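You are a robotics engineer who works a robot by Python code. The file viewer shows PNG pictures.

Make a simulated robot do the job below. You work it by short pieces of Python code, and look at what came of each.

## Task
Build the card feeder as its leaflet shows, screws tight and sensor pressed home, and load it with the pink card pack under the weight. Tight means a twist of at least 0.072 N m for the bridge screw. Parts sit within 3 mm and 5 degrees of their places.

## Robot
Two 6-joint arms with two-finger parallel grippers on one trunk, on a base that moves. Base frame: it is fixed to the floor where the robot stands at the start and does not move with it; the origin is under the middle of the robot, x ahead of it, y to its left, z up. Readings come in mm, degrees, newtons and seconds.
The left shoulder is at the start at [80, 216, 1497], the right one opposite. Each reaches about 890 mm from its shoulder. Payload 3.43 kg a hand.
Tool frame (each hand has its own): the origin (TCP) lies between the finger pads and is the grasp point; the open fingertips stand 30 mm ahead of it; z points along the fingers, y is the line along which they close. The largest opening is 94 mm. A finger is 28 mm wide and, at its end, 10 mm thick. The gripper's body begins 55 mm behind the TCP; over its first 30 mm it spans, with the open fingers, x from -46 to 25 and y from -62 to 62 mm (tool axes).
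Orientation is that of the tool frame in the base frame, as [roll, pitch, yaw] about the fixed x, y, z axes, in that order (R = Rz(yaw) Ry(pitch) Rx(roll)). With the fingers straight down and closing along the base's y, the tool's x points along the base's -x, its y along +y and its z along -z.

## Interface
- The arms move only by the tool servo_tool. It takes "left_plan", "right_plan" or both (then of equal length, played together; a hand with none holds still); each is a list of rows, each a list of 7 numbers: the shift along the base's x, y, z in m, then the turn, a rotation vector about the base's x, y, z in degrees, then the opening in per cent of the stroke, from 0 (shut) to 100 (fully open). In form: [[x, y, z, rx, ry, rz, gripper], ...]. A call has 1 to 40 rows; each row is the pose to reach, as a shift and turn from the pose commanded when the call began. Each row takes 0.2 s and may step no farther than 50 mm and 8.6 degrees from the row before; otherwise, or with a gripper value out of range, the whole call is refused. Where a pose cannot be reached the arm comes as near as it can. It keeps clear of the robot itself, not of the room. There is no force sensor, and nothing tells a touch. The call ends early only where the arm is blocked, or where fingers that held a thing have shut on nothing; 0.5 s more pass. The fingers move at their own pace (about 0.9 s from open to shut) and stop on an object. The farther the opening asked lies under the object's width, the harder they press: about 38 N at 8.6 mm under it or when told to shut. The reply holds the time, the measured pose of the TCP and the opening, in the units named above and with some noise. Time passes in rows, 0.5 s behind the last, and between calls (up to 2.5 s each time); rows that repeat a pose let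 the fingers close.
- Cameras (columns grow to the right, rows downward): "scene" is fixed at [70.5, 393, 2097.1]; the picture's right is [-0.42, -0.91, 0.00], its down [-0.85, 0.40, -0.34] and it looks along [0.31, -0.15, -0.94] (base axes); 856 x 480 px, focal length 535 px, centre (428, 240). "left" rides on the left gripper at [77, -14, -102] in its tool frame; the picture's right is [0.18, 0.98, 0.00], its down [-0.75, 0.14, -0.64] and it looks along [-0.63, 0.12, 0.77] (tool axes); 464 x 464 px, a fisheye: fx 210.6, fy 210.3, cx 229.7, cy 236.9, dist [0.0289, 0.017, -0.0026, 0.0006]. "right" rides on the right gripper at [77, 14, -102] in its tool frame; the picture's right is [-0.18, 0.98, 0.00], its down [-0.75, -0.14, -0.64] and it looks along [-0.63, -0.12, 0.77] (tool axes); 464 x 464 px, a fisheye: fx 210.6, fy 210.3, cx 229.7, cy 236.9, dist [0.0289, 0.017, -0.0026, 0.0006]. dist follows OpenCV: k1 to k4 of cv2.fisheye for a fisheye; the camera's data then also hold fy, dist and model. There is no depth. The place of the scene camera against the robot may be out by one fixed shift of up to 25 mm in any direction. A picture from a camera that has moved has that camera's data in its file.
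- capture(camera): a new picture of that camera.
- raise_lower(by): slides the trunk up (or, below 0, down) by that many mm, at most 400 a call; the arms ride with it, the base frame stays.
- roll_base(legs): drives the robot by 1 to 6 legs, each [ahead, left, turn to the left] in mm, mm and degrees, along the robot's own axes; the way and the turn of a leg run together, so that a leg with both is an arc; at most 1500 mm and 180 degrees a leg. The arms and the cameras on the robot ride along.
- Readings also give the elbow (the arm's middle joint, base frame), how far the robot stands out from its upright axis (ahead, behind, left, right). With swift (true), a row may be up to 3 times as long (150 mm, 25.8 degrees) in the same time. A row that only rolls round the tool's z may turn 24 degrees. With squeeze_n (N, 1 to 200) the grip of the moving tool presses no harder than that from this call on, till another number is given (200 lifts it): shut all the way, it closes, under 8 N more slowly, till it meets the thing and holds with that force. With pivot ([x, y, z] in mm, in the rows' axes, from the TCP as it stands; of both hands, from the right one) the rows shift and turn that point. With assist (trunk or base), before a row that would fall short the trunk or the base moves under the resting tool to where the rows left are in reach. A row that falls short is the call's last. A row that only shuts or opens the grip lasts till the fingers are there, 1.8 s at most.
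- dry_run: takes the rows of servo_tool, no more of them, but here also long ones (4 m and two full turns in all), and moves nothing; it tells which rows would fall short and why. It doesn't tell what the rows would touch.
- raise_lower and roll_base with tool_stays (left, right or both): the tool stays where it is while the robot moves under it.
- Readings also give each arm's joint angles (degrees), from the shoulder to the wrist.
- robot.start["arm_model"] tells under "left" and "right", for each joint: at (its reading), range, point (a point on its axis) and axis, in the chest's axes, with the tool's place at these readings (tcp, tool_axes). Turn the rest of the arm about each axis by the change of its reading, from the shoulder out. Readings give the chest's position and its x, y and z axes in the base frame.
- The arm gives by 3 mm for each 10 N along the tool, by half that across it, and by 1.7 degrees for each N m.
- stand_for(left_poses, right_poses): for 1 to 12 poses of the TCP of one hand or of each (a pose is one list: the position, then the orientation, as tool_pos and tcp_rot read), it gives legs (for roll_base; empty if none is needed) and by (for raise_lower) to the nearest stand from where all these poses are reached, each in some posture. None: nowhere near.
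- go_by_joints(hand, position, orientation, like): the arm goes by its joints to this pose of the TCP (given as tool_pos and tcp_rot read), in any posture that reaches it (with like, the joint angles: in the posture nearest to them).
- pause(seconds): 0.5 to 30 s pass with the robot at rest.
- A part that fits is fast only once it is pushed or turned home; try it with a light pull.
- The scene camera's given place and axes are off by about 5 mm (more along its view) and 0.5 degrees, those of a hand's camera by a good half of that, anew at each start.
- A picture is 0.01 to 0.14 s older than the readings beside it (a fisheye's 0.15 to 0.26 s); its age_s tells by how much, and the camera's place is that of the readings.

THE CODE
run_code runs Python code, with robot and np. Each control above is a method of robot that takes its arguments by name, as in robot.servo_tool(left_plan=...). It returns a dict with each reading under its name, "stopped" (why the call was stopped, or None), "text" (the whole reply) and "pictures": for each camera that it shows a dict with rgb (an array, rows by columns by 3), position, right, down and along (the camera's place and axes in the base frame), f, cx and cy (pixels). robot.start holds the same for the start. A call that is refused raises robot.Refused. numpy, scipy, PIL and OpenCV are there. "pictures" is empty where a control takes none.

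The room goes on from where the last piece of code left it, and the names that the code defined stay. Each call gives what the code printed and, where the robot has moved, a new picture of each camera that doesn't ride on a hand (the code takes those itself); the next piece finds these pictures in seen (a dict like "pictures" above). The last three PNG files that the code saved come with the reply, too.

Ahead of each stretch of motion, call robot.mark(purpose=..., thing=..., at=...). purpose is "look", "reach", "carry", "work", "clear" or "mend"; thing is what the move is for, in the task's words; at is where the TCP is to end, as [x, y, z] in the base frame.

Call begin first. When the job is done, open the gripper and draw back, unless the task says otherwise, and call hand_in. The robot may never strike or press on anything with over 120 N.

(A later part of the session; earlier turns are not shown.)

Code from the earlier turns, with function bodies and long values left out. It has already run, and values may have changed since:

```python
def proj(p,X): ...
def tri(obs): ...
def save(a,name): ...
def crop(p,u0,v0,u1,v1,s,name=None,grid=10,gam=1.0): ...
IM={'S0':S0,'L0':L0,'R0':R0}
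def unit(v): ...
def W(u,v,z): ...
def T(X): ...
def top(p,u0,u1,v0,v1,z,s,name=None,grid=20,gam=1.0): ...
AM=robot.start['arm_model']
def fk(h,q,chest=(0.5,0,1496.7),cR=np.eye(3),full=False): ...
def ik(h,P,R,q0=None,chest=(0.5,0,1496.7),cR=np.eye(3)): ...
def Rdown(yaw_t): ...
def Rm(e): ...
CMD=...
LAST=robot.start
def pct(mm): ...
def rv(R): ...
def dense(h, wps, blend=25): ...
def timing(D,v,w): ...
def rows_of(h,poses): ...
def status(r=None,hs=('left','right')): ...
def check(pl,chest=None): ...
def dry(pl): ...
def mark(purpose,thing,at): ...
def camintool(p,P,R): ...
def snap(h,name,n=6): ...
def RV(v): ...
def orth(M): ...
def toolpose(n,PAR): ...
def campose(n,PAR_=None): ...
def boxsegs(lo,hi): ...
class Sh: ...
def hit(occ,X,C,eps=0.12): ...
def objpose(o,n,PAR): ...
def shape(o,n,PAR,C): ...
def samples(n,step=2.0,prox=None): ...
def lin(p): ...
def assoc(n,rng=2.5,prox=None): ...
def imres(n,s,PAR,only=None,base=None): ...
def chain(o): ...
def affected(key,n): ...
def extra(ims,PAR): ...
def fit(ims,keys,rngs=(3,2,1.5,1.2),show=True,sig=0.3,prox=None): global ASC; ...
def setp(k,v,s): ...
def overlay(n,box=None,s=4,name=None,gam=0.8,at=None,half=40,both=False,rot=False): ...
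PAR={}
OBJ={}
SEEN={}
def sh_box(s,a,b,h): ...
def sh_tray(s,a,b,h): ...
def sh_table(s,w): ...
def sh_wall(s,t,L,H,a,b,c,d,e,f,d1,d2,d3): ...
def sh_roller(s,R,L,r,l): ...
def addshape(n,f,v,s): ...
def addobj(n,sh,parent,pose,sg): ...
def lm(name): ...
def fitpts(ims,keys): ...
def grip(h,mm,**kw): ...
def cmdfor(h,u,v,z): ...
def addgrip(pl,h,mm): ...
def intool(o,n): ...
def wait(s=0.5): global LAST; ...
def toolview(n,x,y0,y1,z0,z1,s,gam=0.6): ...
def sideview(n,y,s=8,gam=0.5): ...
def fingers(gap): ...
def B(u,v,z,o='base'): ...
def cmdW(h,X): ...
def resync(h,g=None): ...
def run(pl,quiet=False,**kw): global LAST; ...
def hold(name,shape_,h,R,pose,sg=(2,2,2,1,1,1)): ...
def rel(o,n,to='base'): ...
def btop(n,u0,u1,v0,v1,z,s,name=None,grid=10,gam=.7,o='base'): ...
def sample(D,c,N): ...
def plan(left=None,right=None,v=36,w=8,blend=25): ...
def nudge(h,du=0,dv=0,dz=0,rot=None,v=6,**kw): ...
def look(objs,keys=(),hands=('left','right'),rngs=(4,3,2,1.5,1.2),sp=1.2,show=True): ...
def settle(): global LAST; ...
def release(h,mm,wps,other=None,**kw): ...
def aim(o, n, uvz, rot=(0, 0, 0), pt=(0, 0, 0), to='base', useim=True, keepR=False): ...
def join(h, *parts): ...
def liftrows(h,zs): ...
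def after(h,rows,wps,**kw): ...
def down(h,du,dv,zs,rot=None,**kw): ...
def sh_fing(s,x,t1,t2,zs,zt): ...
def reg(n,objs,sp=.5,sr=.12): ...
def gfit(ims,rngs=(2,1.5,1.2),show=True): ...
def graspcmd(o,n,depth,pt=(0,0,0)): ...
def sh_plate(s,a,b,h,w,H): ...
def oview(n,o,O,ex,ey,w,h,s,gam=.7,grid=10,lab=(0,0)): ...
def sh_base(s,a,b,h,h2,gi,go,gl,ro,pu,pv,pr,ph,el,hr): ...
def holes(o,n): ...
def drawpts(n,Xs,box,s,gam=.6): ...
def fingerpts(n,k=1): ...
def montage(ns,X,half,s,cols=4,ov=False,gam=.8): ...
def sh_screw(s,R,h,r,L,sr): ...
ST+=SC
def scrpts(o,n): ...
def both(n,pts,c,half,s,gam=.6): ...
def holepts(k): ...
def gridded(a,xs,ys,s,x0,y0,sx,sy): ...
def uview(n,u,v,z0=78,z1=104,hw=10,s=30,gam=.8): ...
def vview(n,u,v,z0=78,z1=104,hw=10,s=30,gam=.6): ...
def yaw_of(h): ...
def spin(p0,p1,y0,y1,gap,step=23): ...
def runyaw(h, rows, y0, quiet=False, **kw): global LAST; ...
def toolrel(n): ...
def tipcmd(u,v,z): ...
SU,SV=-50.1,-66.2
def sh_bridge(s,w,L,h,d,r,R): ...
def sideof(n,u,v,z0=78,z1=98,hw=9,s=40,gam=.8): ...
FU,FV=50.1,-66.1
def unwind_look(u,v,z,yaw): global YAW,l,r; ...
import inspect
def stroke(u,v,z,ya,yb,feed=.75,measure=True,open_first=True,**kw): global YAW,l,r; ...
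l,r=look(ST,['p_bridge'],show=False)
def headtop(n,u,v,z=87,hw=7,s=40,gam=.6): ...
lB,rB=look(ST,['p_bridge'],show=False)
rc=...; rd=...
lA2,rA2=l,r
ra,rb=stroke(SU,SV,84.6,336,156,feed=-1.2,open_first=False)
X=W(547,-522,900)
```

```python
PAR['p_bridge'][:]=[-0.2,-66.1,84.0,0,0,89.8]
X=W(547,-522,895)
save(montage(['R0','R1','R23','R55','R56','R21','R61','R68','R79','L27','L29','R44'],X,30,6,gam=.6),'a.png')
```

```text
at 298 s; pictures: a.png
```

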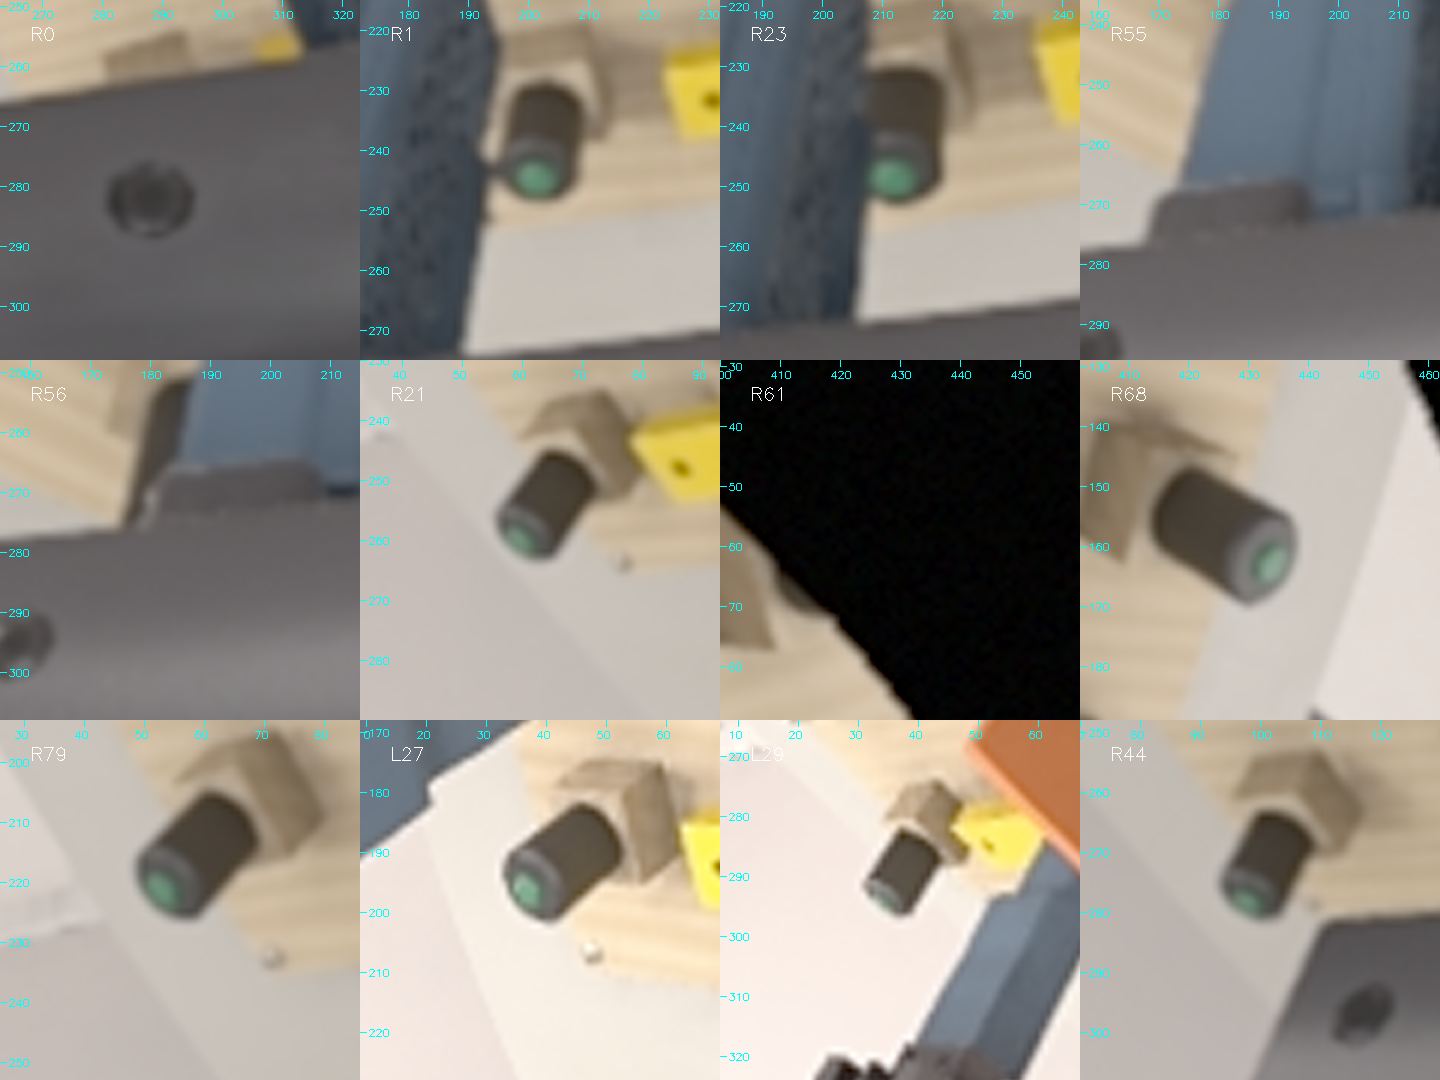

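```python
pts=[('R1',201.2,244.2),('R23',211.3,248.5),('R21',59.5,259.5),('R68',433.7,162.3),('R79',52.5,221),('L27',36.5,196),('R44',97.5,278)]
res=tri([(campose(n),u,v) for n,u,v in pts]); print(res); Xs=res[0] if isinstance(res,tuple) else res; print(T(Xs))
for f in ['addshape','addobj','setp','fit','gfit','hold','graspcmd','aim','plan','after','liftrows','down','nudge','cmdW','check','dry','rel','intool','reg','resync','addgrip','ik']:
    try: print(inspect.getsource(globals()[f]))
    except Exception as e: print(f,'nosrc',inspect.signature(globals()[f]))
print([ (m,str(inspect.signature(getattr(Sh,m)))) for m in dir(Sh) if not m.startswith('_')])
print({k:v for k,v in OBJ.items()})
print({k:v for k,v in PAR.items() if not k.startswith('im_')})
```

```text
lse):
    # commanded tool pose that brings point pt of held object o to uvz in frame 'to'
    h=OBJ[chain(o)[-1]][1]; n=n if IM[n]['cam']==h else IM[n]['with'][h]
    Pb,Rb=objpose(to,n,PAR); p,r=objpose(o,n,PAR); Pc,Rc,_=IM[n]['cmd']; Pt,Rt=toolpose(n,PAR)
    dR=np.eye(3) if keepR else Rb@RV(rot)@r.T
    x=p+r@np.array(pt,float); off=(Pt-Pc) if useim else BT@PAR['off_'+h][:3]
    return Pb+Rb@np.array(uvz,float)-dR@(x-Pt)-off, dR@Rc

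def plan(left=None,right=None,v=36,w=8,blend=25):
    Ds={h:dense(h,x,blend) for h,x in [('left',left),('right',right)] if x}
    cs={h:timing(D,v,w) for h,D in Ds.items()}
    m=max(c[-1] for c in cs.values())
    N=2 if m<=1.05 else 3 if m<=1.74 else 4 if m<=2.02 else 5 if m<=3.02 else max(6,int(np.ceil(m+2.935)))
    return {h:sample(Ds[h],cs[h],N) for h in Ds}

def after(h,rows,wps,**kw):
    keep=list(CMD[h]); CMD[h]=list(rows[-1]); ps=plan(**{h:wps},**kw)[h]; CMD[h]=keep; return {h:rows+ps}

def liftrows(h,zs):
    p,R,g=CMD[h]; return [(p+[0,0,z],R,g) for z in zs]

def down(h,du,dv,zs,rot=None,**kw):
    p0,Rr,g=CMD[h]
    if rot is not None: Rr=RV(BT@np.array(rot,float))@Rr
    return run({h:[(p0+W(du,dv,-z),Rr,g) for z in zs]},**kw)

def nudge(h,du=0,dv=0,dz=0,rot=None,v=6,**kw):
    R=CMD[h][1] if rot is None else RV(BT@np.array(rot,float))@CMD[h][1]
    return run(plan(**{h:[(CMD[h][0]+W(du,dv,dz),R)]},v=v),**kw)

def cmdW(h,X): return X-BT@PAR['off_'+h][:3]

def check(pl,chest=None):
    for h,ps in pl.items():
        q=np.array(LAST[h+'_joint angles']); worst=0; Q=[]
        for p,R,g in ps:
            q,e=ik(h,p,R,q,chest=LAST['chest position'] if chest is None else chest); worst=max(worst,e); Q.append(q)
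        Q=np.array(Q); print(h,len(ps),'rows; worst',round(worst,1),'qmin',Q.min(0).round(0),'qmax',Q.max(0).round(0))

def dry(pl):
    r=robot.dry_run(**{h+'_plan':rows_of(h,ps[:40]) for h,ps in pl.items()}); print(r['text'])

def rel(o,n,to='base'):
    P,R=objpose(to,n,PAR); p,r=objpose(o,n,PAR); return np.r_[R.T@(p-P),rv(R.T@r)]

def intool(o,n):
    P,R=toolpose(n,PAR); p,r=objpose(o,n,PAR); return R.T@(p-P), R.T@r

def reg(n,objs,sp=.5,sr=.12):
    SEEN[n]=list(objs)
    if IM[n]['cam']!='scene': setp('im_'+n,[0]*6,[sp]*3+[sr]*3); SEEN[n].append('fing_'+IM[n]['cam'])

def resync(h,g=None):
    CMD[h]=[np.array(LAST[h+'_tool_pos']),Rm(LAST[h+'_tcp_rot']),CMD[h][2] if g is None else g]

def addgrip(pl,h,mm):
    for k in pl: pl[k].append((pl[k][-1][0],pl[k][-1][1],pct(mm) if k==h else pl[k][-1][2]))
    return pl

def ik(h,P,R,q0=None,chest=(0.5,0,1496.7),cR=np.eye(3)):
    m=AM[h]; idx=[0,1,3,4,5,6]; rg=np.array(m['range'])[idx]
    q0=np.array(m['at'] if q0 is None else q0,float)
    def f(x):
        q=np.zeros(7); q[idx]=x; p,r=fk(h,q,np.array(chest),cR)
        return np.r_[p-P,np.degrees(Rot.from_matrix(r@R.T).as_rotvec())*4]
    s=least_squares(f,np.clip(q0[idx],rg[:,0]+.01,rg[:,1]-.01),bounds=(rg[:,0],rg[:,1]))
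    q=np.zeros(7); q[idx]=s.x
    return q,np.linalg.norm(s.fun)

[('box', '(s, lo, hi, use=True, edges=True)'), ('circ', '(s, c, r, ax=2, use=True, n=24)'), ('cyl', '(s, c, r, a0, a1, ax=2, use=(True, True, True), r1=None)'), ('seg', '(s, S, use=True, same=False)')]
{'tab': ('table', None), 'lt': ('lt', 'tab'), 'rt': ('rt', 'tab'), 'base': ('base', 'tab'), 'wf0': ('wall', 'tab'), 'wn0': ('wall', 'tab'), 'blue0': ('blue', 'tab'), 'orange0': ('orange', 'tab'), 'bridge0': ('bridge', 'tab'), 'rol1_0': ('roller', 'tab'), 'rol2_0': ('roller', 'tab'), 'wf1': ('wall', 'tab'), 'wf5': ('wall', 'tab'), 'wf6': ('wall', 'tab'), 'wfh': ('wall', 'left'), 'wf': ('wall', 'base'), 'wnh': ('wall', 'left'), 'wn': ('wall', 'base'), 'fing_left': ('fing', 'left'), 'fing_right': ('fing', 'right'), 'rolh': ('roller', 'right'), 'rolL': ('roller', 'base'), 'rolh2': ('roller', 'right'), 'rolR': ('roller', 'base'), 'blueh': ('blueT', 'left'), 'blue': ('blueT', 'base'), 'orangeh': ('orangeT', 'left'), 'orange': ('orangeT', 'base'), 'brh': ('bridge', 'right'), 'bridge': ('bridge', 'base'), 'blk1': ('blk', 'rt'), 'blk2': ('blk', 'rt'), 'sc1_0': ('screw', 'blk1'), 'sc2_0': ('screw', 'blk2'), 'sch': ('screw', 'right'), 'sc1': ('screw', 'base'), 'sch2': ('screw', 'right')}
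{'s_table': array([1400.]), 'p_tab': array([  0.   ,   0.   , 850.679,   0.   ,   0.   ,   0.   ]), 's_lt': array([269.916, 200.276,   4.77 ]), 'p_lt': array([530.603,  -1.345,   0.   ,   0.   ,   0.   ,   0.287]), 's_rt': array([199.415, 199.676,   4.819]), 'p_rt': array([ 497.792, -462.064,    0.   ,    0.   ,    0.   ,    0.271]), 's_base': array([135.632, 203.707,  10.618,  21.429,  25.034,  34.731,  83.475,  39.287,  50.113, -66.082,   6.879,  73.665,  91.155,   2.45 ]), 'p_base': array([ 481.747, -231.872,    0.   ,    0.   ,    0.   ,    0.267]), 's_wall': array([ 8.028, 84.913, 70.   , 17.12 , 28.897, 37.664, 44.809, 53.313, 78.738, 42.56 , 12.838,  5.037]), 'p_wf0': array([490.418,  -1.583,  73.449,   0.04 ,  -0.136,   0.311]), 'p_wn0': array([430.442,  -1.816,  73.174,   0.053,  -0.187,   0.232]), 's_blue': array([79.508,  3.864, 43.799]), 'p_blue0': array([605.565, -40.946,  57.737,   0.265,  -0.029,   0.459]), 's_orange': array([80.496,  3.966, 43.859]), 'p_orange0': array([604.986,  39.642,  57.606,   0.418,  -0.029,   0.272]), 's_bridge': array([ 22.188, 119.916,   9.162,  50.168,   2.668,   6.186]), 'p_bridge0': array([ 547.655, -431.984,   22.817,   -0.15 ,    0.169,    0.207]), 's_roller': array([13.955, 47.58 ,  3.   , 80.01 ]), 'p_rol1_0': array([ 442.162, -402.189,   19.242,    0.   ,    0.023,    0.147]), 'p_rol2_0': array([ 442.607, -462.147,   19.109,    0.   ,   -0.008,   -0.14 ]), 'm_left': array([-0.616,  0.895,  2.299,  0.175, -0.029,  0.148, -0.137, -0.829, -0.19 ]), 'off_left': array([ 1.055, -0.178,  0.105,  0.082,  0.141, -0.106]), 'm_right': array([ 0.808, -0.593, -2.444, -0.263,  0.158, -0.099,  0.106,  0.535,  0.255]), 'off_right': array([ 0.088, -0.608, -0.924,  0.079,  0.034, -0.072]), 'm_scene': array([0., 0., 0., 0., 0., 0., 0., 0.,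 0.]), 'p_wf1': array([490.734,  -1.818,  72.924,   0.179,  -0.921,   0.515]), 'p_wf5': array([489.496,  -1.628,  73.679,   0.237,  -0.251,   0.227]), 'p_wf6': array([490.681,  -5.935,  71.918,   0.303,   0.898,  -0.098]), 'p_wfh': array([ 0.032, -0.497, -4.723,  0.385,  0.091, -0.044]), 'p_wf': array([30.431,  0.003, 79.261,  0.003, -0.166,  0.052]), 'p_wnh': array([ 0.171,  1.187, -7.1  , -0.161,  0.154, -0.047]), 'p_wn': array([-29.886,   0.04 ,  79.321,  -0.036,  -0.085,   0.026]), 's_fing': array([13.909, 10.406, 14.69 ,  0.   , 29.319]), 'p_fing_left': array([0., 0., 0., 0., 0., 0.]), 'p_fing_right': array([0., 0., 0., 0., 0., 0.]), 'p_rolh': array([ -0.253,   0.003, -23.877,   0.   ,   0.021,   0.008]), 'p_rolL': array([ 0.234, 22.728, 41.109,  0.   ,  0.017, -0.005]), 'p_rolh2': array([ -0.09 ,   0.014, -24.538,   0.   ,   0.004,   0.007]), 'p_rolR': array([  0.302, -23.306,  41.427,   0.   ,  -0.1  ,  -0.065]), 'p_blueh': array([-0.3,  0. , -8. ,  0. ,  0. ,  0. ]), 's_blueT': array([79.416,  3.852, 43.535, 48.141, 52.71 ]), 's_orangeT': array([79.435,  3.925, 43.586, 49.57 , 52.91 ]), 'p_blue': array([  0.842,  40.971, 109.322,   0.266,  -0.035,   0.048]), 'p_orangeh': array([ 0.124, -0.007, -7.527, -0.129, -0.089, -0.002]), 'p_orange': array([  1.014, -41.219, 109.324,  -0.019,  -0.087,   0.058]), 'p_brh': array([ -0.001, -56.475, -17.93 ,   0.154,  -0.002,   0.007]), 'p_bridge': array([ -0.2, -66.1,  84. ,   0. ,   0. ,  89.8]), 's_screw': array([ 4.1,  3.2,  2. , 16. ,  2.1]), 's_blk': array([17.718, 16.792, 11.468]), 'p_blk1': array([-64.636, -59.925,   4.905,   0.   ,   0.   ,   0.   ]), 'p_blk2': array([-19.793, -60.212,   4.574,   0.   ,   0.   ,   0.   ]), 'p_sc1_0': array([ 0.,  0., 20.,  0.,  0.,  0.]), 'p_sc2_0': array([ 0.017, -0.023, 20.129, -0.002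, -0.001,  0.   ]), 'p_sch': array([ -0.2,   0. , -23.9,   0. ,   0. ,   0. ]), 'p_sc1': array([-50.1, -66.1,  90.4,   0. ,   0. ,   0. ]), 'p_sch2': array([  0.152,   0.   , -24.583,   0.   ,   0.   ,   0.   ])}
at 298 s; pictures: none, as the robot has not moved
```

```python
print(res,T(Xs))
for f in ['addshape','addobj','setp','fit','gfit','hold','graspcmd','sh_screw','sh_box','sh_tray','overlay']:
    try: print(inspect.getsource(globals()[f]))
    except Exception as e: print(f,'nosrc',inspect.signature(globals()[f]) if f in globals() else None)
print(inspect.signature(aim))
```

```text
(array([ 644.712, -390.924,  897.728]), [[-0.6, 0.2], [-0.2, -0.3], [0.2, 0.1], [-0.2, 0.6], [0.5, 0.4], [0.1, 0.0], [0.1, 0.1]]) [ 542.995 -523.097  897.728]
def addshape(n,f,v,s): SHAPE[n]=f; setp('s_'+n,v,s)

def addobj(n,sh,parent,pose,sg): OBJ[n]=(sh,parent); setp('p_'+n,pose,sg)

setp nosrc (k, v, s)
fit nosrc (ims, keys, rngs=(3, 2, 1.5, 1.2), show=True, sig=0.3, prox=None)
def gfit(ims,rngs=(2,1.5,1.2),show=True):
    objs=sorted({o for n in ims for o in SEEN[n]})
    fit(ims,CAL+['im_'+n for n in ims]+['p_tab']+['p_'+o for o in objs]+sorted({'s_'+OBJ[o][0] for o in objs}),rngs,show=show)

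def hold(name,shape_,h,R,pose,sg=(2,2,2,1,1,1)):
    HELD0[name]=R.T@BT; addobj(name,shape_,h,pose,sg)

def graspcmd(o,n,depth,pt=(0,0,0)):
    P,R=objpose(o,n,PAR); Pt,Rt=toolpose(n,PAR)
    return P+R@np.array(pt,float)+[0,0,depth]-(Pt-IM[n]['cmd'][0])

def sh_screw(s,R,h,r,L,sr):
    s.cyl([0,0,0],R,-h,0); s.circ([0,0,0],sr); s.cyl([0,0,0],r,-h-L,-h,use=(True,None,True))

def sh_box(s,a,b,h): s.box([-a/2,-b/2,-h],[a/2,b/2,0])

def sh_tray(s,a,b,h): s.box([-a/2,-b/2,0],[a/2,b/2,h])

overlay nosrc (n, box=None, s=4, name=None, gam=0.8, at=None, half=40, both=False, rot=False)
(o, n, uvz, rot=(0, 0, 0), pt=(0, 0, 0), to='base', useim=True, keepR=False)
at 298 s; pictures: none, as the robot has not moved
```

```python
def sh_sens(s,R,h,rg,hg): s.cyl([0,0,0],R,-h,0); s.circ([0,0,hg],rg)
addshape('sens',sh_sens,[8,22,4,1],[1,3,1,1]); addobj('sens0','sens','tab',[543,-523.1,46,0,0,0],[2,2,2,.3,.3,.01])
addshape('sblk',sh_tray,[24,24,18],[3,3,3]); addobj('sblk','sblk','tab',[543,-523.1,4.8,0,0,.27],[2,2,.1,.01,.01,.1])
ims=['R1','R23','R21','R68','R78','R79','L27','L29','R44']
for n in ims:
    for o in ['sens0','sblk']:
        if o not in SEEN[n]: SEEN[n].append(o)
fit(ims,['p_sens0','s_sens','p_sblk','s_sblk'],(3,2,1.5,1.2))
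print(PAR['p_sens0'],PAR['s_sens'],PAR['p_sblk'],PAR['s_sblk'])
save(montage(ims[:8],W(543,-523,880),24,7,ov=True,gam=.6),'a.png')
```

```text
{'R1': (724, 0.16), 'R23': (819, 0.16), 'R21': (900, 0.17), 'R68': (713, 0.19), 'R78': (679, 0.21), 'R79': (1134, 0.18), 'L27': (1254, 0.14), 'L29': (701, 0.18), 'R44': (630, 0.18)}
p_sens0 [ 543.161 -522.194   47.289    0.067   -0.052    0.   ] +- [0.125 0.168 0.214 0.287 0.278 0.01 ]
s_sens [ 9.324 24.451  3.891  0.509] +- [0.092 0.366 0.24  0.419]
p_sblk [ 543.395 -522.529    4.806    0.       0.       0.276] +- [0.113 0.195 0.091 0.01  0.01  0.099]
s_sblk [24.574 25.25  17.168] +- [0.217 0.336 0.241]
[ 543.161 -522.194   47.289    0.067   -0.052    0.   ] [ 9.324 24.451  3.891  0.509] [ 543.395 -522.529    4.806    0.       0.       0.276] [24.574 25.25  17.168]
at 298 s; pictures: a.png
```

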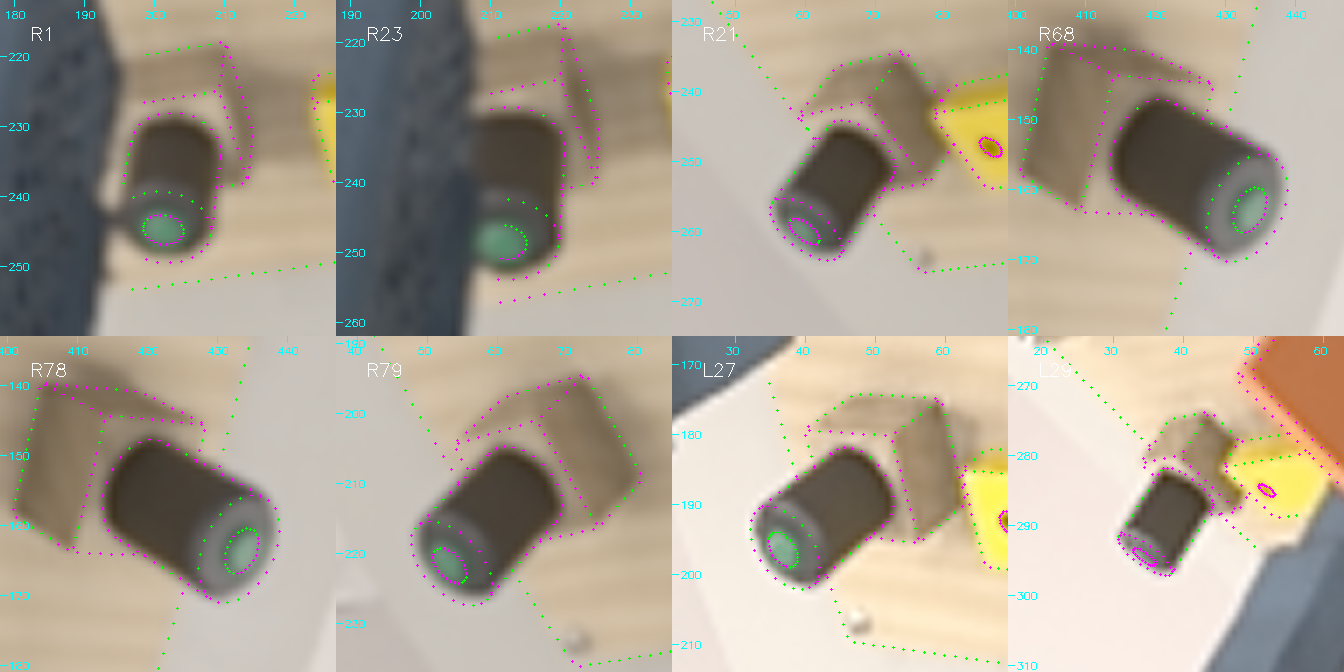

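```python
X=W(635,-200,875)
good=[]
for n in IM:
    if n[0] in 'LR' and n[1:].isdigit() and 'im_'+n in PAR:
        q=campose(n); c=proj(q,X)
        if 15<c[0]<450 and 15<c[1]<290 and np.hypot(c[0]-230,c[1]-237)<245: print(n,np.round(c),round(np.linalg.norm(q['position']-X)),end='; ')
for dz in (0,-70,-95,-110):
    ch=(0.5,0,1496.5+dz); print('\ntrunk',dz)
    for nm,h,P,y in [('sens','right',W(543,-522,909),90),('ins','right',B(0,-66,120),90),('ins+','right',B(0,-66,150),90),('pack','right',W(635,-200,909),90),('packin','right',B(0,0,113),90),('pack+','right',B(0,0,180),90),('obs','left',W(520,-20,965),150)]:
        q,e=ik(h,P,Rdown(y),np.array(LAST[h+'_joint angles']),chest=ch); print(nm,np.round(q),round(e,1))
print(AM['right']['range'])
```

```text
L0 [205. 140.] 422; R0 [436. 247.] 537; L1 [190. 206.] 346; R1 [389. 248.] 437; L6 [300. 278.] 326; L9 [355. 178.] 227; R9 [389. 249.] 437; L10 [359. 176.] 224; R10 [389. 248.] 437; L11 [358. 177.] 224; R11 [389. 248.] 437; L12 [365. 183.] 213; R12 [389. 249.] 437; R13 [389. 248.] 437; L14 [396. 190.] 268; R14 [389. 248.] 438; L15 [404. 196.] 257; R15 [389. 249.] 437; L16 [ 84. 179.] 264; R16 [412. 282.] 399; L17 [ 84. 180.] 264; L18 [ 84. 180.] 264; R18 [255. 273.] 301; L19 [ 84. 180.] 265; L20 [ 84. 179.] 264; L21 [ 84. 180.] 264; R21 [288. 268.] 303; L22 [ 84. 180.] 264; L23 [ 57. 203.] 228; R23 [417. 241.] 414; L24 [203. 259.] 316; R24 [417. 242.] 414; L25 [201. 273.] 299; R25 [417. 242.] 414; R26 [417. 242.] 414; L27 [256. 267.] 328; R27 [417. 241.] 413; L28 [258. 280.] 311; R28 [417. 242.] 414; R31 [314. 288.] 353; R36 [437. 282.] 442; R37 [442. 288.] 436; R38 [311. 276.] 361; R39 [311. 276.] 359; R40 [312. 278.] 357; R41 [313. 281.] 354; R42 [313. 282.] 353; L43 [147. 227.] 237; R43 [313. 283.] 352; L44 [147. 228.]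 236; R44 [313. 282.] 352; L45 [147. 227.] 236; R45 [110. 260.] 342; L46 [147. 227.] 236; R46 [38. 88.] 278; L47 [147. 227.] 236; L48 [147. 227.] 236; R49 [38. 87.] 279; R51 [39. 88.] 279; L53 [147. 228.] 236; L54 [147. 228.] 236; R54 [383. 279.] 373; L55 [174. 241.] 238; L56 [174. 241.] 238; L57 [174. 241.] 238; R57 [104. 146.] 258; L58 [174. 241.] 238; R58 [103. 149.] 255; L59 [174. 241.] 238; R59 [101. 149.] 252; L60 [174. 241.] 238; R60 [ 99. 151.] 246; L61 [174. 241.] 238; R61 [ 97. 152.] 245; L62 [174. 241.] 238; R62 [109.  90.] 224; L63 [174. 241.] 237; R63 [109.  89.] 224; R64 [ 96. 151.] 244; R65 [108.  89.] 224; L66 [174. 241.] 238; R66 [326.  53.] 217; R67 [ 96. 151.] 244; R68 [108.  89.] 224; L69 [174. 241.] 238; L70 [174. 241.] 238; R70 [324.  53.] 216; R71 [ 96. 151.] 243; R72 [108.  90.] 224; R73 [108.  90.] 224; R74 [108.  90.] 224; R75 [108.  90.] 224; L76 [174. 241.] 238; R77 [109.  89.] 223; L78 [174. 241.] 238; R78 [108.  89.] 224; R79 [316. 239.] 280; R80 [108.  89.] 223; R81 [108.  88.] 223; L82 [174. 241.] 238; R82 [108.  88.] 223; R83 [109.  88.] 223; L84 [174. 241.] 238; R84 [109.  88.] 225; L85 [174. 241.] 238; R85 [323.  52.] 217; R86 [223. 268.] 294; R87 [326.  51.] 214; L88 [174. 241.] 238; R88 [324.  52.] 217; R89 [38. 86.] 278; R91 [38. 87.] 278; R93 [37. 89.] 278; R95 [37. 88.] 278; L97 [174. 241.] 238; R98 [37. 87.] 277; R99 [364. 251.] 336; 
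trunk 0
sens [ 17.  51.   0.  12.  -0. -61.  60.] 15.9
ins [  -4.   16.    0.   83.    0. -100.   81.] 0.0
ins+ [  -4.   17.    0.   88.    0. -105.   81.] 0.0
pack [-15.  51.   0.  12.   0. -60.  93.] 25.6
packin [-12.  15.   0.  83.   0. -99.  89.] 0.0
pack+ [ -12.   17.    0.   93.    0. -110.   89.] 0.0
obs [-16.  15.   0.  84.   0. -99.  -2.] 0.0

trunk -70
sens [ 17.  45.   0.  37.  -0. -82.  60.] 0.0
ins [  -4.   18.    0.   93.    0. -112.   81.] 0.0
ins+ [  -4.   19.    0.   97.    0. -115.   81.] 5.6
pack [-15.  52.   0.  23.   0. -75.  93.] 0.0
packin [ -12.   17.    0.   94.    0. -111.   89.] 0.0
pack+ [ -12.   18.    0.  102.    0. -115.   89.] 25.9
obs [ -16.   17.    0.   95.    0. -111.   -2.] 0.0

trunk -95
sens [ 17.  43.   0.  45.  -0. -88.  60.] 0.0
ins [  -4.   19.    0.   96.    0. -115.   81.] 2.4
ins+ [  -4.   19.    0.  100.    0. -115.   81.] 21.2
pack [-15.  48.   0.  36.   0. -84.  93.] 0.0
packin [ -12.   18.    0.   97.    0. -115.   89.] 0.0
pack+ [ -12.   18.    0.  105.    0. -115.   89.] 41.1
obs [ -16.   18.    0.   98.    0. -115.   -2.] 1.3

trunk -110
sens [ 17.  43.   0.  49.  -0. -91.  60.] 0.0
ins [  -4.   19.    0.   98.    0. -115.   81.] 11.9
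ins+ [  -4.   19.    0.  102.    0. -115.   81.] 30.4
pack [-15.  47.   0.  41.   0. -87.  93.] 0.0
packin [ -12.   18.    0.   99.    0. -115.   89.] 9.1
pack+ [ -12.   18.    0.  106.    0. -115.   89.] 50.0
obs [ -16.   17.    0.   99.    0. -115.   -2.] 10.7
[[-107.0, 107.0], [-66.0, 124.0], [0.0, 0.0], [2.0, 147.0], [-164.0, 164.0], [-115.0, 115.0], [-172.0, 172.0]]
at 298 s; pictures: none, as the robot has not moved
```

```python
def trunk(by):
    global LAST
    z0=LAST['chest position'][2]; LAST=robot.raise_lower(by=by)
    if LAST['stopped']: print('STOPPED',LAST['text']); raise RuntimeError('stopped')
    for h in CMD: CMD[h][0]=CMD[h][0]+[0,0,by]
    print('chest',z0,'->',LAST['chest position'][2])
p0,R0,_=CMD['right']
Ps=cmdW('right',W(543.2,-522.3,934+45))
keep=list(CMD['right']); CMD['right'][2]=pct(15)
pl=plan(right=[(p0+[0,0,18],Rdown(154),15),(p0+W(10,-60,24),Rdown(135),22),(Ps,Rdown(90),34)],
        left=[(W(590,-90,1000),Rdown(138),20),(W(520,-30,1045),Rdown(150),20)],blend=15)
CMD['right']=keep
pl['right'].insert(0,(p0,R0,pct(15))); pl['left'].insert(0,tuple(CMD['left']))
check(pl); dry(pl)
print([np.round(T(x[0]-B(0,0,29.5))).tolist()+[round(x[2])] for x in pl['right']])
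```

```text
left 13 rows; worst 0.0 qmin [ -19.   18.    0.   41.    0. -113.  -14.] qmax [-17.  40.   0.  95.   0. -81.  -0.]
right 13 rows; worst 0.0 qmin [  -3.    8.    0.   38.   -0. -105.   14.] qmax [ 17.  45.   0.  96.   0. -82.  60.]
every row is in reach
[[-50.0, -65.0, 86.0, 16], [-50.0, -66.0, 98.0, 16], [-48.0, -80.0, 106.0, 18], [-44.0, -103.0, 108.0, 21], [-38.0, -127.0, 110.0, 24], [-22.0, -154.0, 108.0, 26], [-5.0, -182.0, 107.0, 28], [11.0, -209.0, 105.0, 30], [28.0, -236.0, 103.0, 32], [45.0, -264.0, 101.0, 34], [57.0, -283.0, 100.0, 36], [61.0, -289.0, 100.0, 36], [61.0, -290.0, 100.0, 36]]
at 298 s; pictures: scene
```

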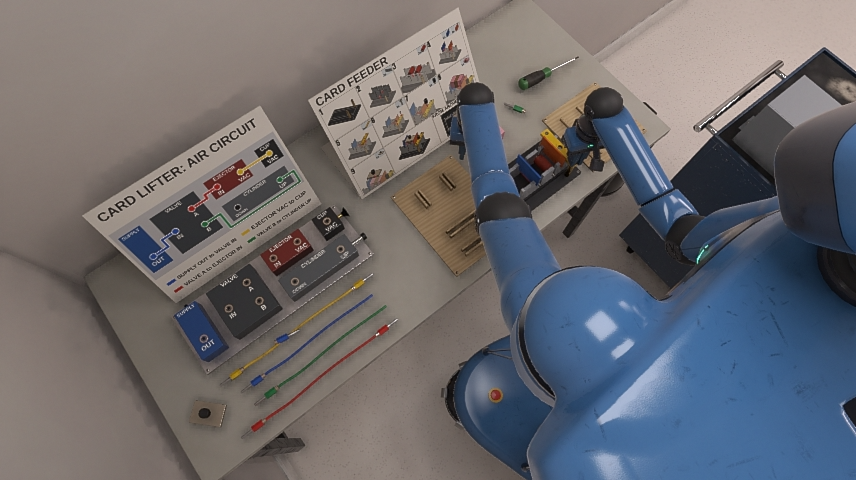

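```python
mark('reach','sensor',Ps-[0,0,70])
run(pl); trunk(-45); settle(); status()
ST2=[o for o in ST if o!='sc1']+['sblk']
l,r=look(ST2+['sens0'],['p_sens0'],sp=2)
save(np.hstack([overlay(l,(0,0,464,340),2),overlay(r,(0,0,464,340),2)]),'a.png')
save(montage([r],W(543,-522.3,885),30,12,cols=1,ov=True,gam=.6),'b.png')
print(intool('sens0',r))
```

```text
left uvz [ 520.187  -30.2   1045.7  ] err [ 0.187 -0.2    0.7  ] rot err [ 0.087 -0.05  -0.2  ] gap 19.9 q [-16.7, 17.8, 0.0, 94.8, 0.0, -112.5, -0.7]
right uvz [ 541.791 -524.749  979.   ] err [-1.321 -3.057 -0.924] rot err [ 0.  -0.2  0.1] gap 33.8 q [17.4, 44.9, 0.0, 36.9, 0.1, -81.7, 59.8]
t 301.4 chest [-0.0, -0.3, 1496.6] stopped None
chest 1496.6 -> 1451.3
left uvz [ 521.112  -29.281 1000.3  ] err [1.112 0.719 0.3  ] rot err [ 0.087 -0.05  -0.2  ] gap 19.9 q [-16.7, 17.9, 0.0, 94.5, 0.0, -112.4, -0.7]
right uvz [ 543.052 -523.701  934.4  ] err [-0.06  -2.009 -0.524] rot err [ 0.  -0.2  0.2] gap 33.8 q [17.3, 44.7, 0.0, 37.3, 0.1, -81.9, 59.8]
t 303.1 chest [-0.2, -0.3, 1451.9] stopped None
{'L100': (954, 0.14), 'R100': (344, 0.24)}
im_L100 [ 0.923  0.036  0.123 -0.01  -0.153 -0.139] +- [0.105 0.101 0.1   0.026 0.038 0.021]
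im_R100 [ 0.393 -2.211 -0.633 -0.028 -0.231  0.073] +- [0.127 0.156 0.189 0.081 0.074 0.058]
p_sens0 [ 543.55  -522.391   45.925    0.007   -0.015    0.   ] +- [0.174 0.814 1.316 0.299 0.284 0.01 ]
(array([ 2.117, -0.135, 36.764]), array([[-0.003,  1.   , -0.   ],
       [ 1.   ,  0.003,  0.002],
       [ 0.002, -0.   , -1.   ]]))
at 303 s; pictures: scene, a.png, b.png
```

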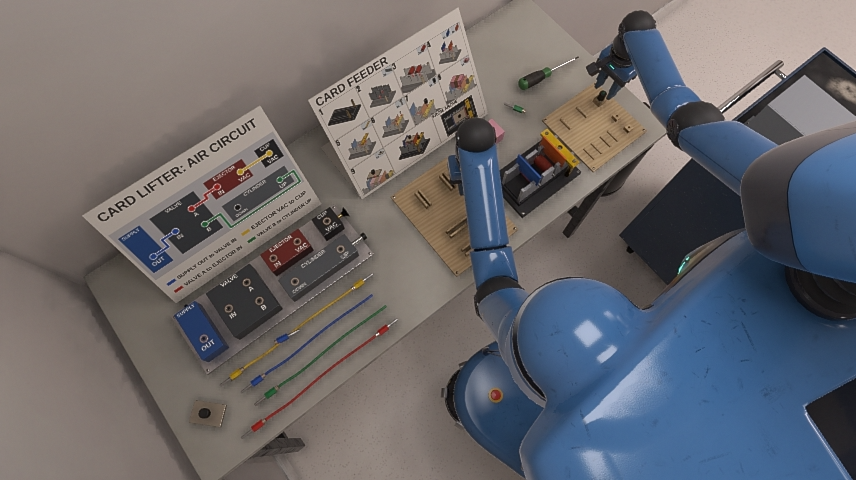

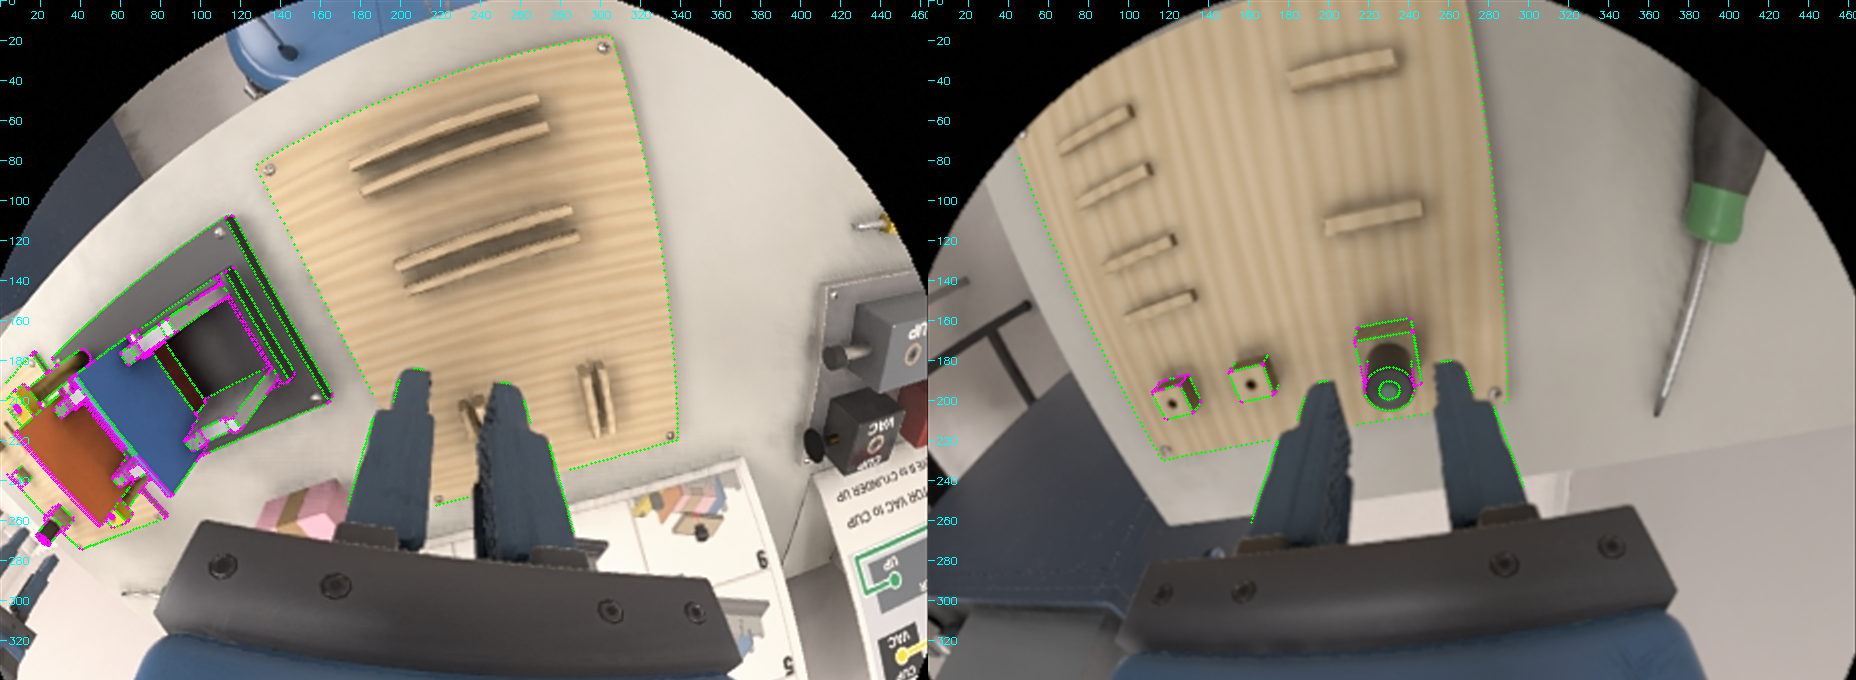

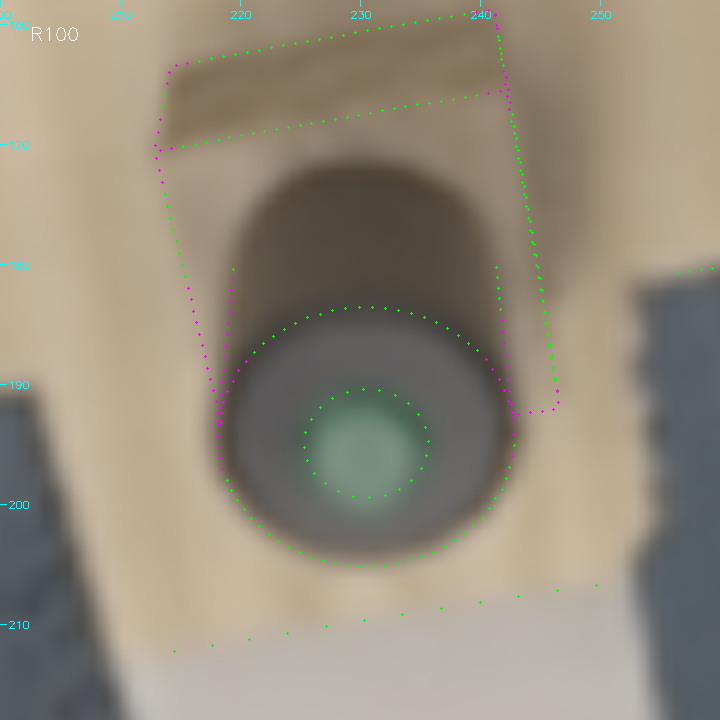

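```python
PAR['p_sens0'][2]=47.0; PAR['s_sens'][:]=[9,24,3.8,.8]
fit(ims+[r],['p_sens0','s_sens','p_sblk','s_sblk','im_'+r],(2,1.5,1.2))
print(intool('sens0',r)[0])
Pg=graspcmd('sens0',r,12); p0,R0,g0=CMD['right']; print(T(Pg-p0))
assert np.linalg.norm((Pg-p0)[:2])<4 and -28<(Pg-p0)[2]<-21
pl=addgrip(plan(right=[(Pg,R0,32)],v=12),'right',0); dry(pl)
mark('reach','sensor',Pg); run(pl); settle()
l,r=look(ST2+['sens0'],sp=2); print(intool('sens0',r)[0]); rG=r
save(montage(['R100',r],W(543,-522.3,885),30,10,cols=2,ov=True,gam=.6),'b.png')
```

```text
{'R1': (725, 0.17), 'R23': (819, 0.16), 'R21': (905, 0.17), 'R68': (714, 0.19), 'R78': (683, 0.2), 'R79': (1138, 0.18), 'L27': (1252, 0.14), 'L29': (705, 0.18), 'R44': (633, 0.18), 'R100': (370, 0.24)}
p_sens0 [ 543.314 -522.193   47.491    0.069   -0.04    -0.   ] +- [0.093 0.143 0.212 0.281 0.251 0.01 ]
s_sens [ 9.464 24.655  2.997  1.251] +- [0.077 0.348 0.125 0.29 ]
p_sblk [ 543.388 -522.476    4.823    0.       0.       0.278] +- [0.082 0.179 0.087 0.01  0.01  0.098]
s_sblk [24.627 25.261 17.184] +- [0.155 0.318 0.222]
im_R100 [ 0.347 -2.251 -0.625 -0.021 -0.248  0.062] +- [0.119 0.154 0.192 0.08  0.071 0.058]
[ 2.35  -0.332 35.205]
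[ -0.233   2.358 -23.205]
every row is in reach
right uvz [ 542.275 -522.603  911.2  ] err [-0.604 -3.268 -0.518] rot err [ 0.  -0.2  0.2] gap 18.3 q [17.2, 47.5, 0.0, 27.6, 0.1, -75.0, 59.9]
t 304.7 chest [-0.5, -0.1, 1451.9] stopped None
{'L101': (939, 0.14), 'R101': (319, 0.29)}
im_L101 [ 0.817  0.098  0.107 -0.014 -0.151 -0.142] +- [0.107 0.103 0.101 0.027 0.038 0.021]
im_R101 [-0.207 -2.842 -0.228 -0.003 -0.21   0.078] +- [0.105 0.138 0.176 0.081 0.073 0.057]
[ 0.583  0.527 12.399]
at 305 s; pictures: scene, b.png
```

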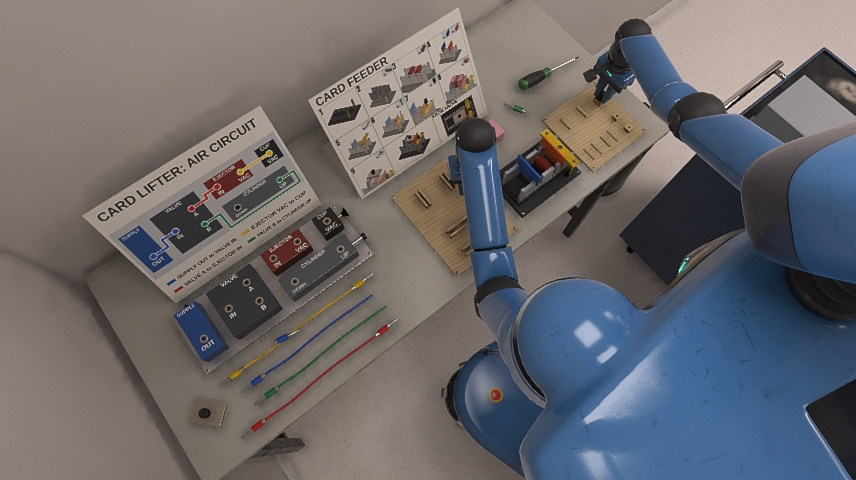

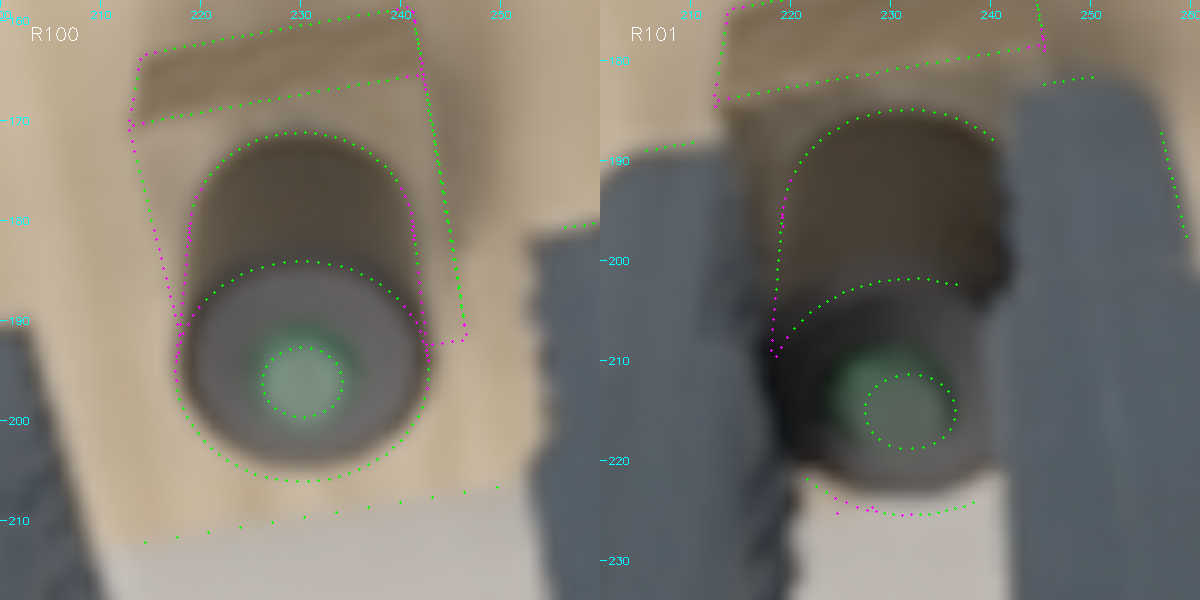

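```python
def sh_sens2(s,R,h,rs,L): s.cyl([0,0,0],R,-h,0); s.cyl([0,0,0],rs,-h-L,-h,use=(True,None,True))
addshape('sens2',sh_sens2,[9.1,24,6,12],[.2,.5,.2,4])
p0,R0,g0=CMD['right']
hold('sensh','sens2','right',R0,[0,.5,-12.8,0,0,0],(.5,1,.5,.5,.5,.01))
Ph=cmdW('right',B(-.2,-66.1,144))
rows=liftrows('right',[2,6,13,23])
pl=after('right',rows,[(p0+[0,0,45],R0,0),(Ph+W(10,-45,4),R0,0),(Ph,R0,0)])
check(pl); dry(pl); print([np.round(T(x[0]-B(0,0,53.5))).tolist() for x in pl['right']])
mark('carry','sensor',Ph-[0,0,22]); run(pl); settle()
l,r=look(ST2+['sensh'],['p_sensh','p_bridge'],sp=2)
print(rel('sensh',r),rel('bridge',r))
save(np.vstack([montage([l,r],B(0,-66,105),30,10,cols=2,ov=o,gam=.6) for o in (False,True)]),'b.png')
```

```text
right 14 rows; worst 0.0 qmin [  -4.   18.    0.   28.   -0. -111.   60.] qmax [ 17.  47.   0.  93.   0. -75.  81.]
every row is in reach
[[61.0, -287.0, 10.0], [61.0, -287.0, 14.0], [61.0, -287.0, 21.0], [61.0, -287.0, 31.0], [61.0, -287.0, 43.0], [56.0, -268.0, 57.0], [46.0, -235.0, 65.0], [36.0, -201.0, 74.0], [26.0, -167.0, 82.0], [17.0, -134.0, 90.0], [8.0, -99.0, 94.0], [2.0, -75.0, 92.0], [0.0, -66.0, 91.0], [0.0, -65.0, 91.0]]
right uvz [ 482.093 -299.309  993.9  ] err [ 0.325 -1.945 -1.702] rot err [-0.   0.   0.2] gap 18.3 q [-3.7, 18.0, 0.0, 93.3, 0.0, -111.3, 80.8]
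t 308.2 chest [-0.4, -0.2, 1451.9] stopped None
{'L102': (967, 0.14), 'R102': (842, 0.14)}
im_L102 [ 0.753  0.099  0.103  0.001 -0.167 -0.13 ] +- [0.11  0.111 0.106 0.03  0.039 0.023]
im_R102 [ 0.286 -1.723 -0.323  0.04  -0.163  0.069] +- [0.085 0.056 0.103 0.04  0.045 0.031]
p_sensh [ -0.005   1.175 -12.917   0.332  -0.079   0.   ] +- [0.164 0.252 0.271 0.373 0.426 0.01 ]
p_bridge [  0.037 -65.905  83.749   0.014  -0.005  89.515] +- [0.096 0.118 0.16  0.099 0.091 0.102]
[  0.094 -66.633 130.761   0.406  -0.164  -0.125] [  0.037 -65.905  83.749   0.008  -0.015  89.515]
at 309 s; pictures: scene, b.png
```

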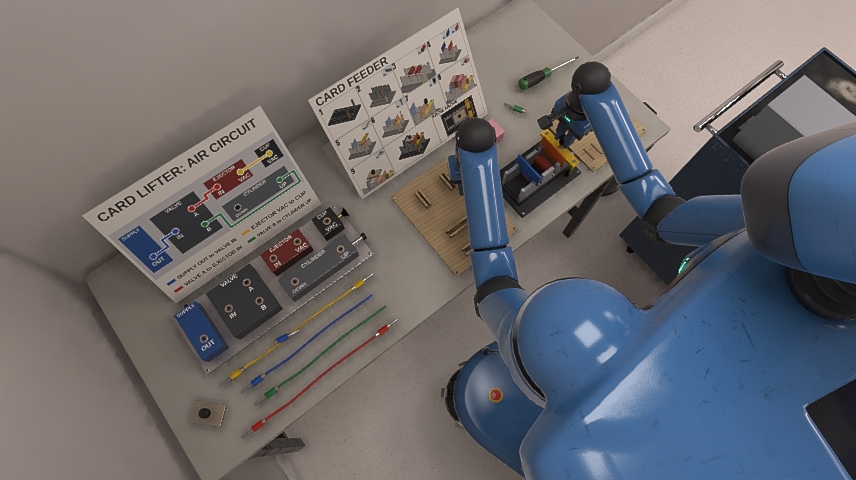

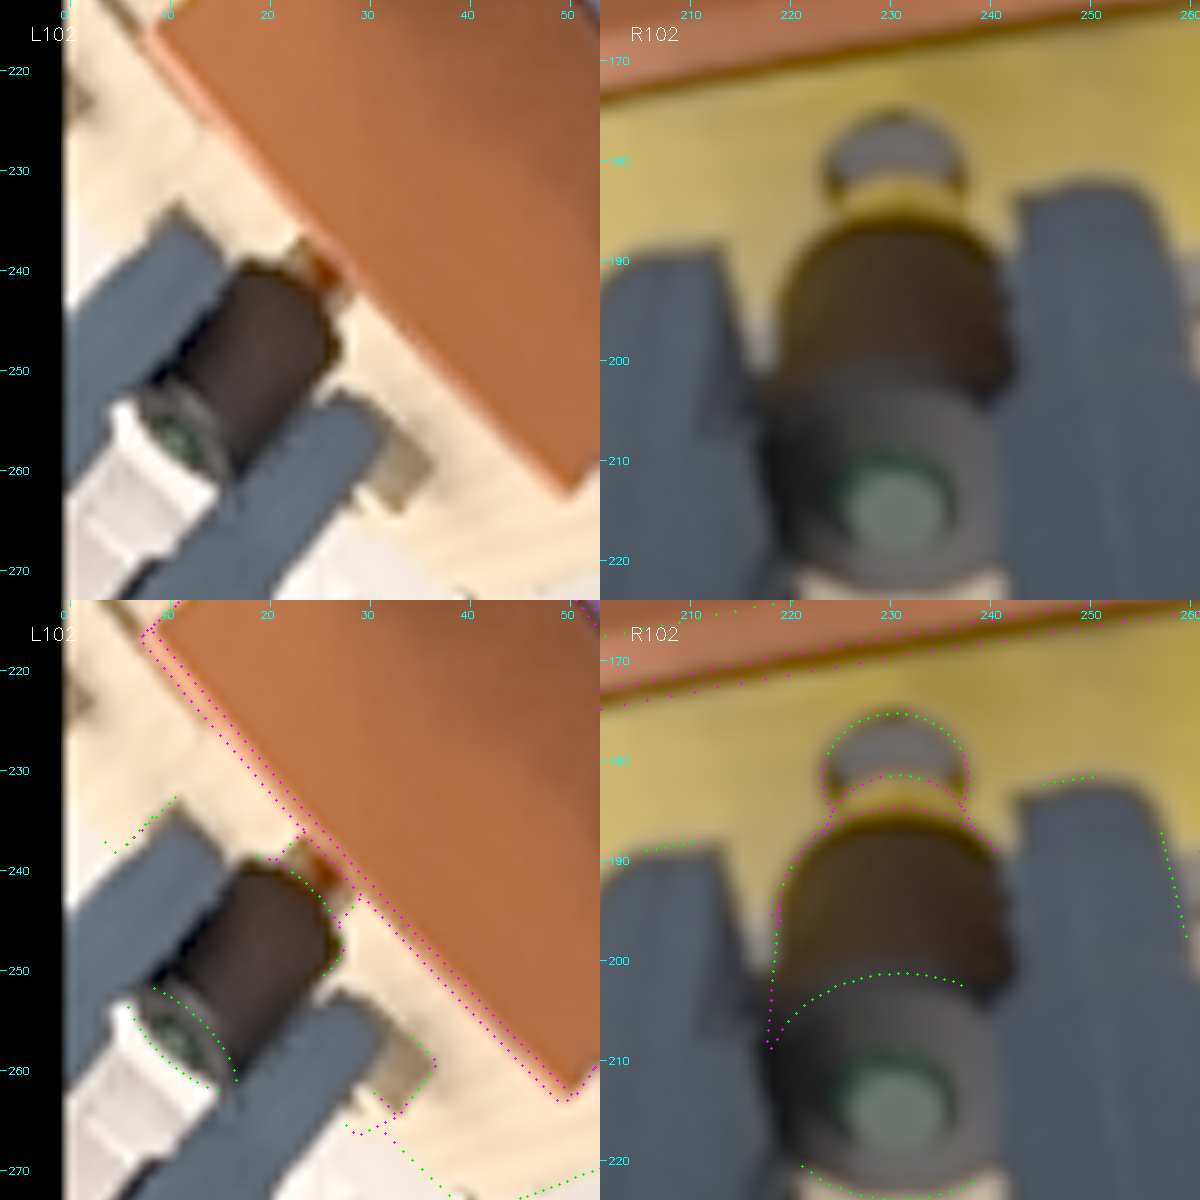

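```python
down('right',-.15,1.0,[4,8,9.5]); settle()
setp('p_sensh',[0,.7,-12.8,0,0,0],[.3,.3,.4,.2,.2,.01]); setp('s_sens2',[8.9,23.5,6,12.5],[.2,.6,.1,1.5])
l,r=look(ST2+['sensh'],['p_bridge'],sp=2,show=False)
fit(['L102','R102',l,r],['p_sensh','s_sens2','p_bridge'])
print(rel('sensh',r),rel('bridge',r),PAR['im_'+r])
save(np.vstack([montage([l,r],B(0,-66,100),25,12,cols=2,ov=o,gam=.6) for o in (False,True)]),'b.png')
```

```text
right uvz [ 482.483 -299.397  986.5  ] err [ 0.865 -3.033  0.398] rot err [0.1 0.  0.2] gap 18.3 q [-3.7, 17.6, 0.0, 92.3, 0.1, -109.9, 80.9]
t 309.6 chest [-0.4, -0.1, 1452.0] stopped None
{'L102': (968, 0.14), 'R102': (843, 0.13), 'L103': (954, 0.15), 'R103': (845, 0.14)}
p_sensh [ -0.027   1.007 -13.237   0.084   0.01   -0.   ] +- [0.126 0.155 0.201 0.195 0.193 0.01 ]
s_sens2 [ 9.183 23.805  5.993 12.652] +- [0.1   0.299 0.097 0.575]
p_bridge [  0.037 -65.946  83.724   0.032   0.     89.526] +- [0.063 0.079 0.105 0.098 0.084 0.076]
[ -0.735 -66.015 121.287   0.164  -0.093  -0.114] [  0.037 -65.946  83.724   0.026  -0.025  89.526] [-0.379 -1.943  0.022  0.046 -0.182  0.081]
at 310 s; pictures: scene, b.png
```

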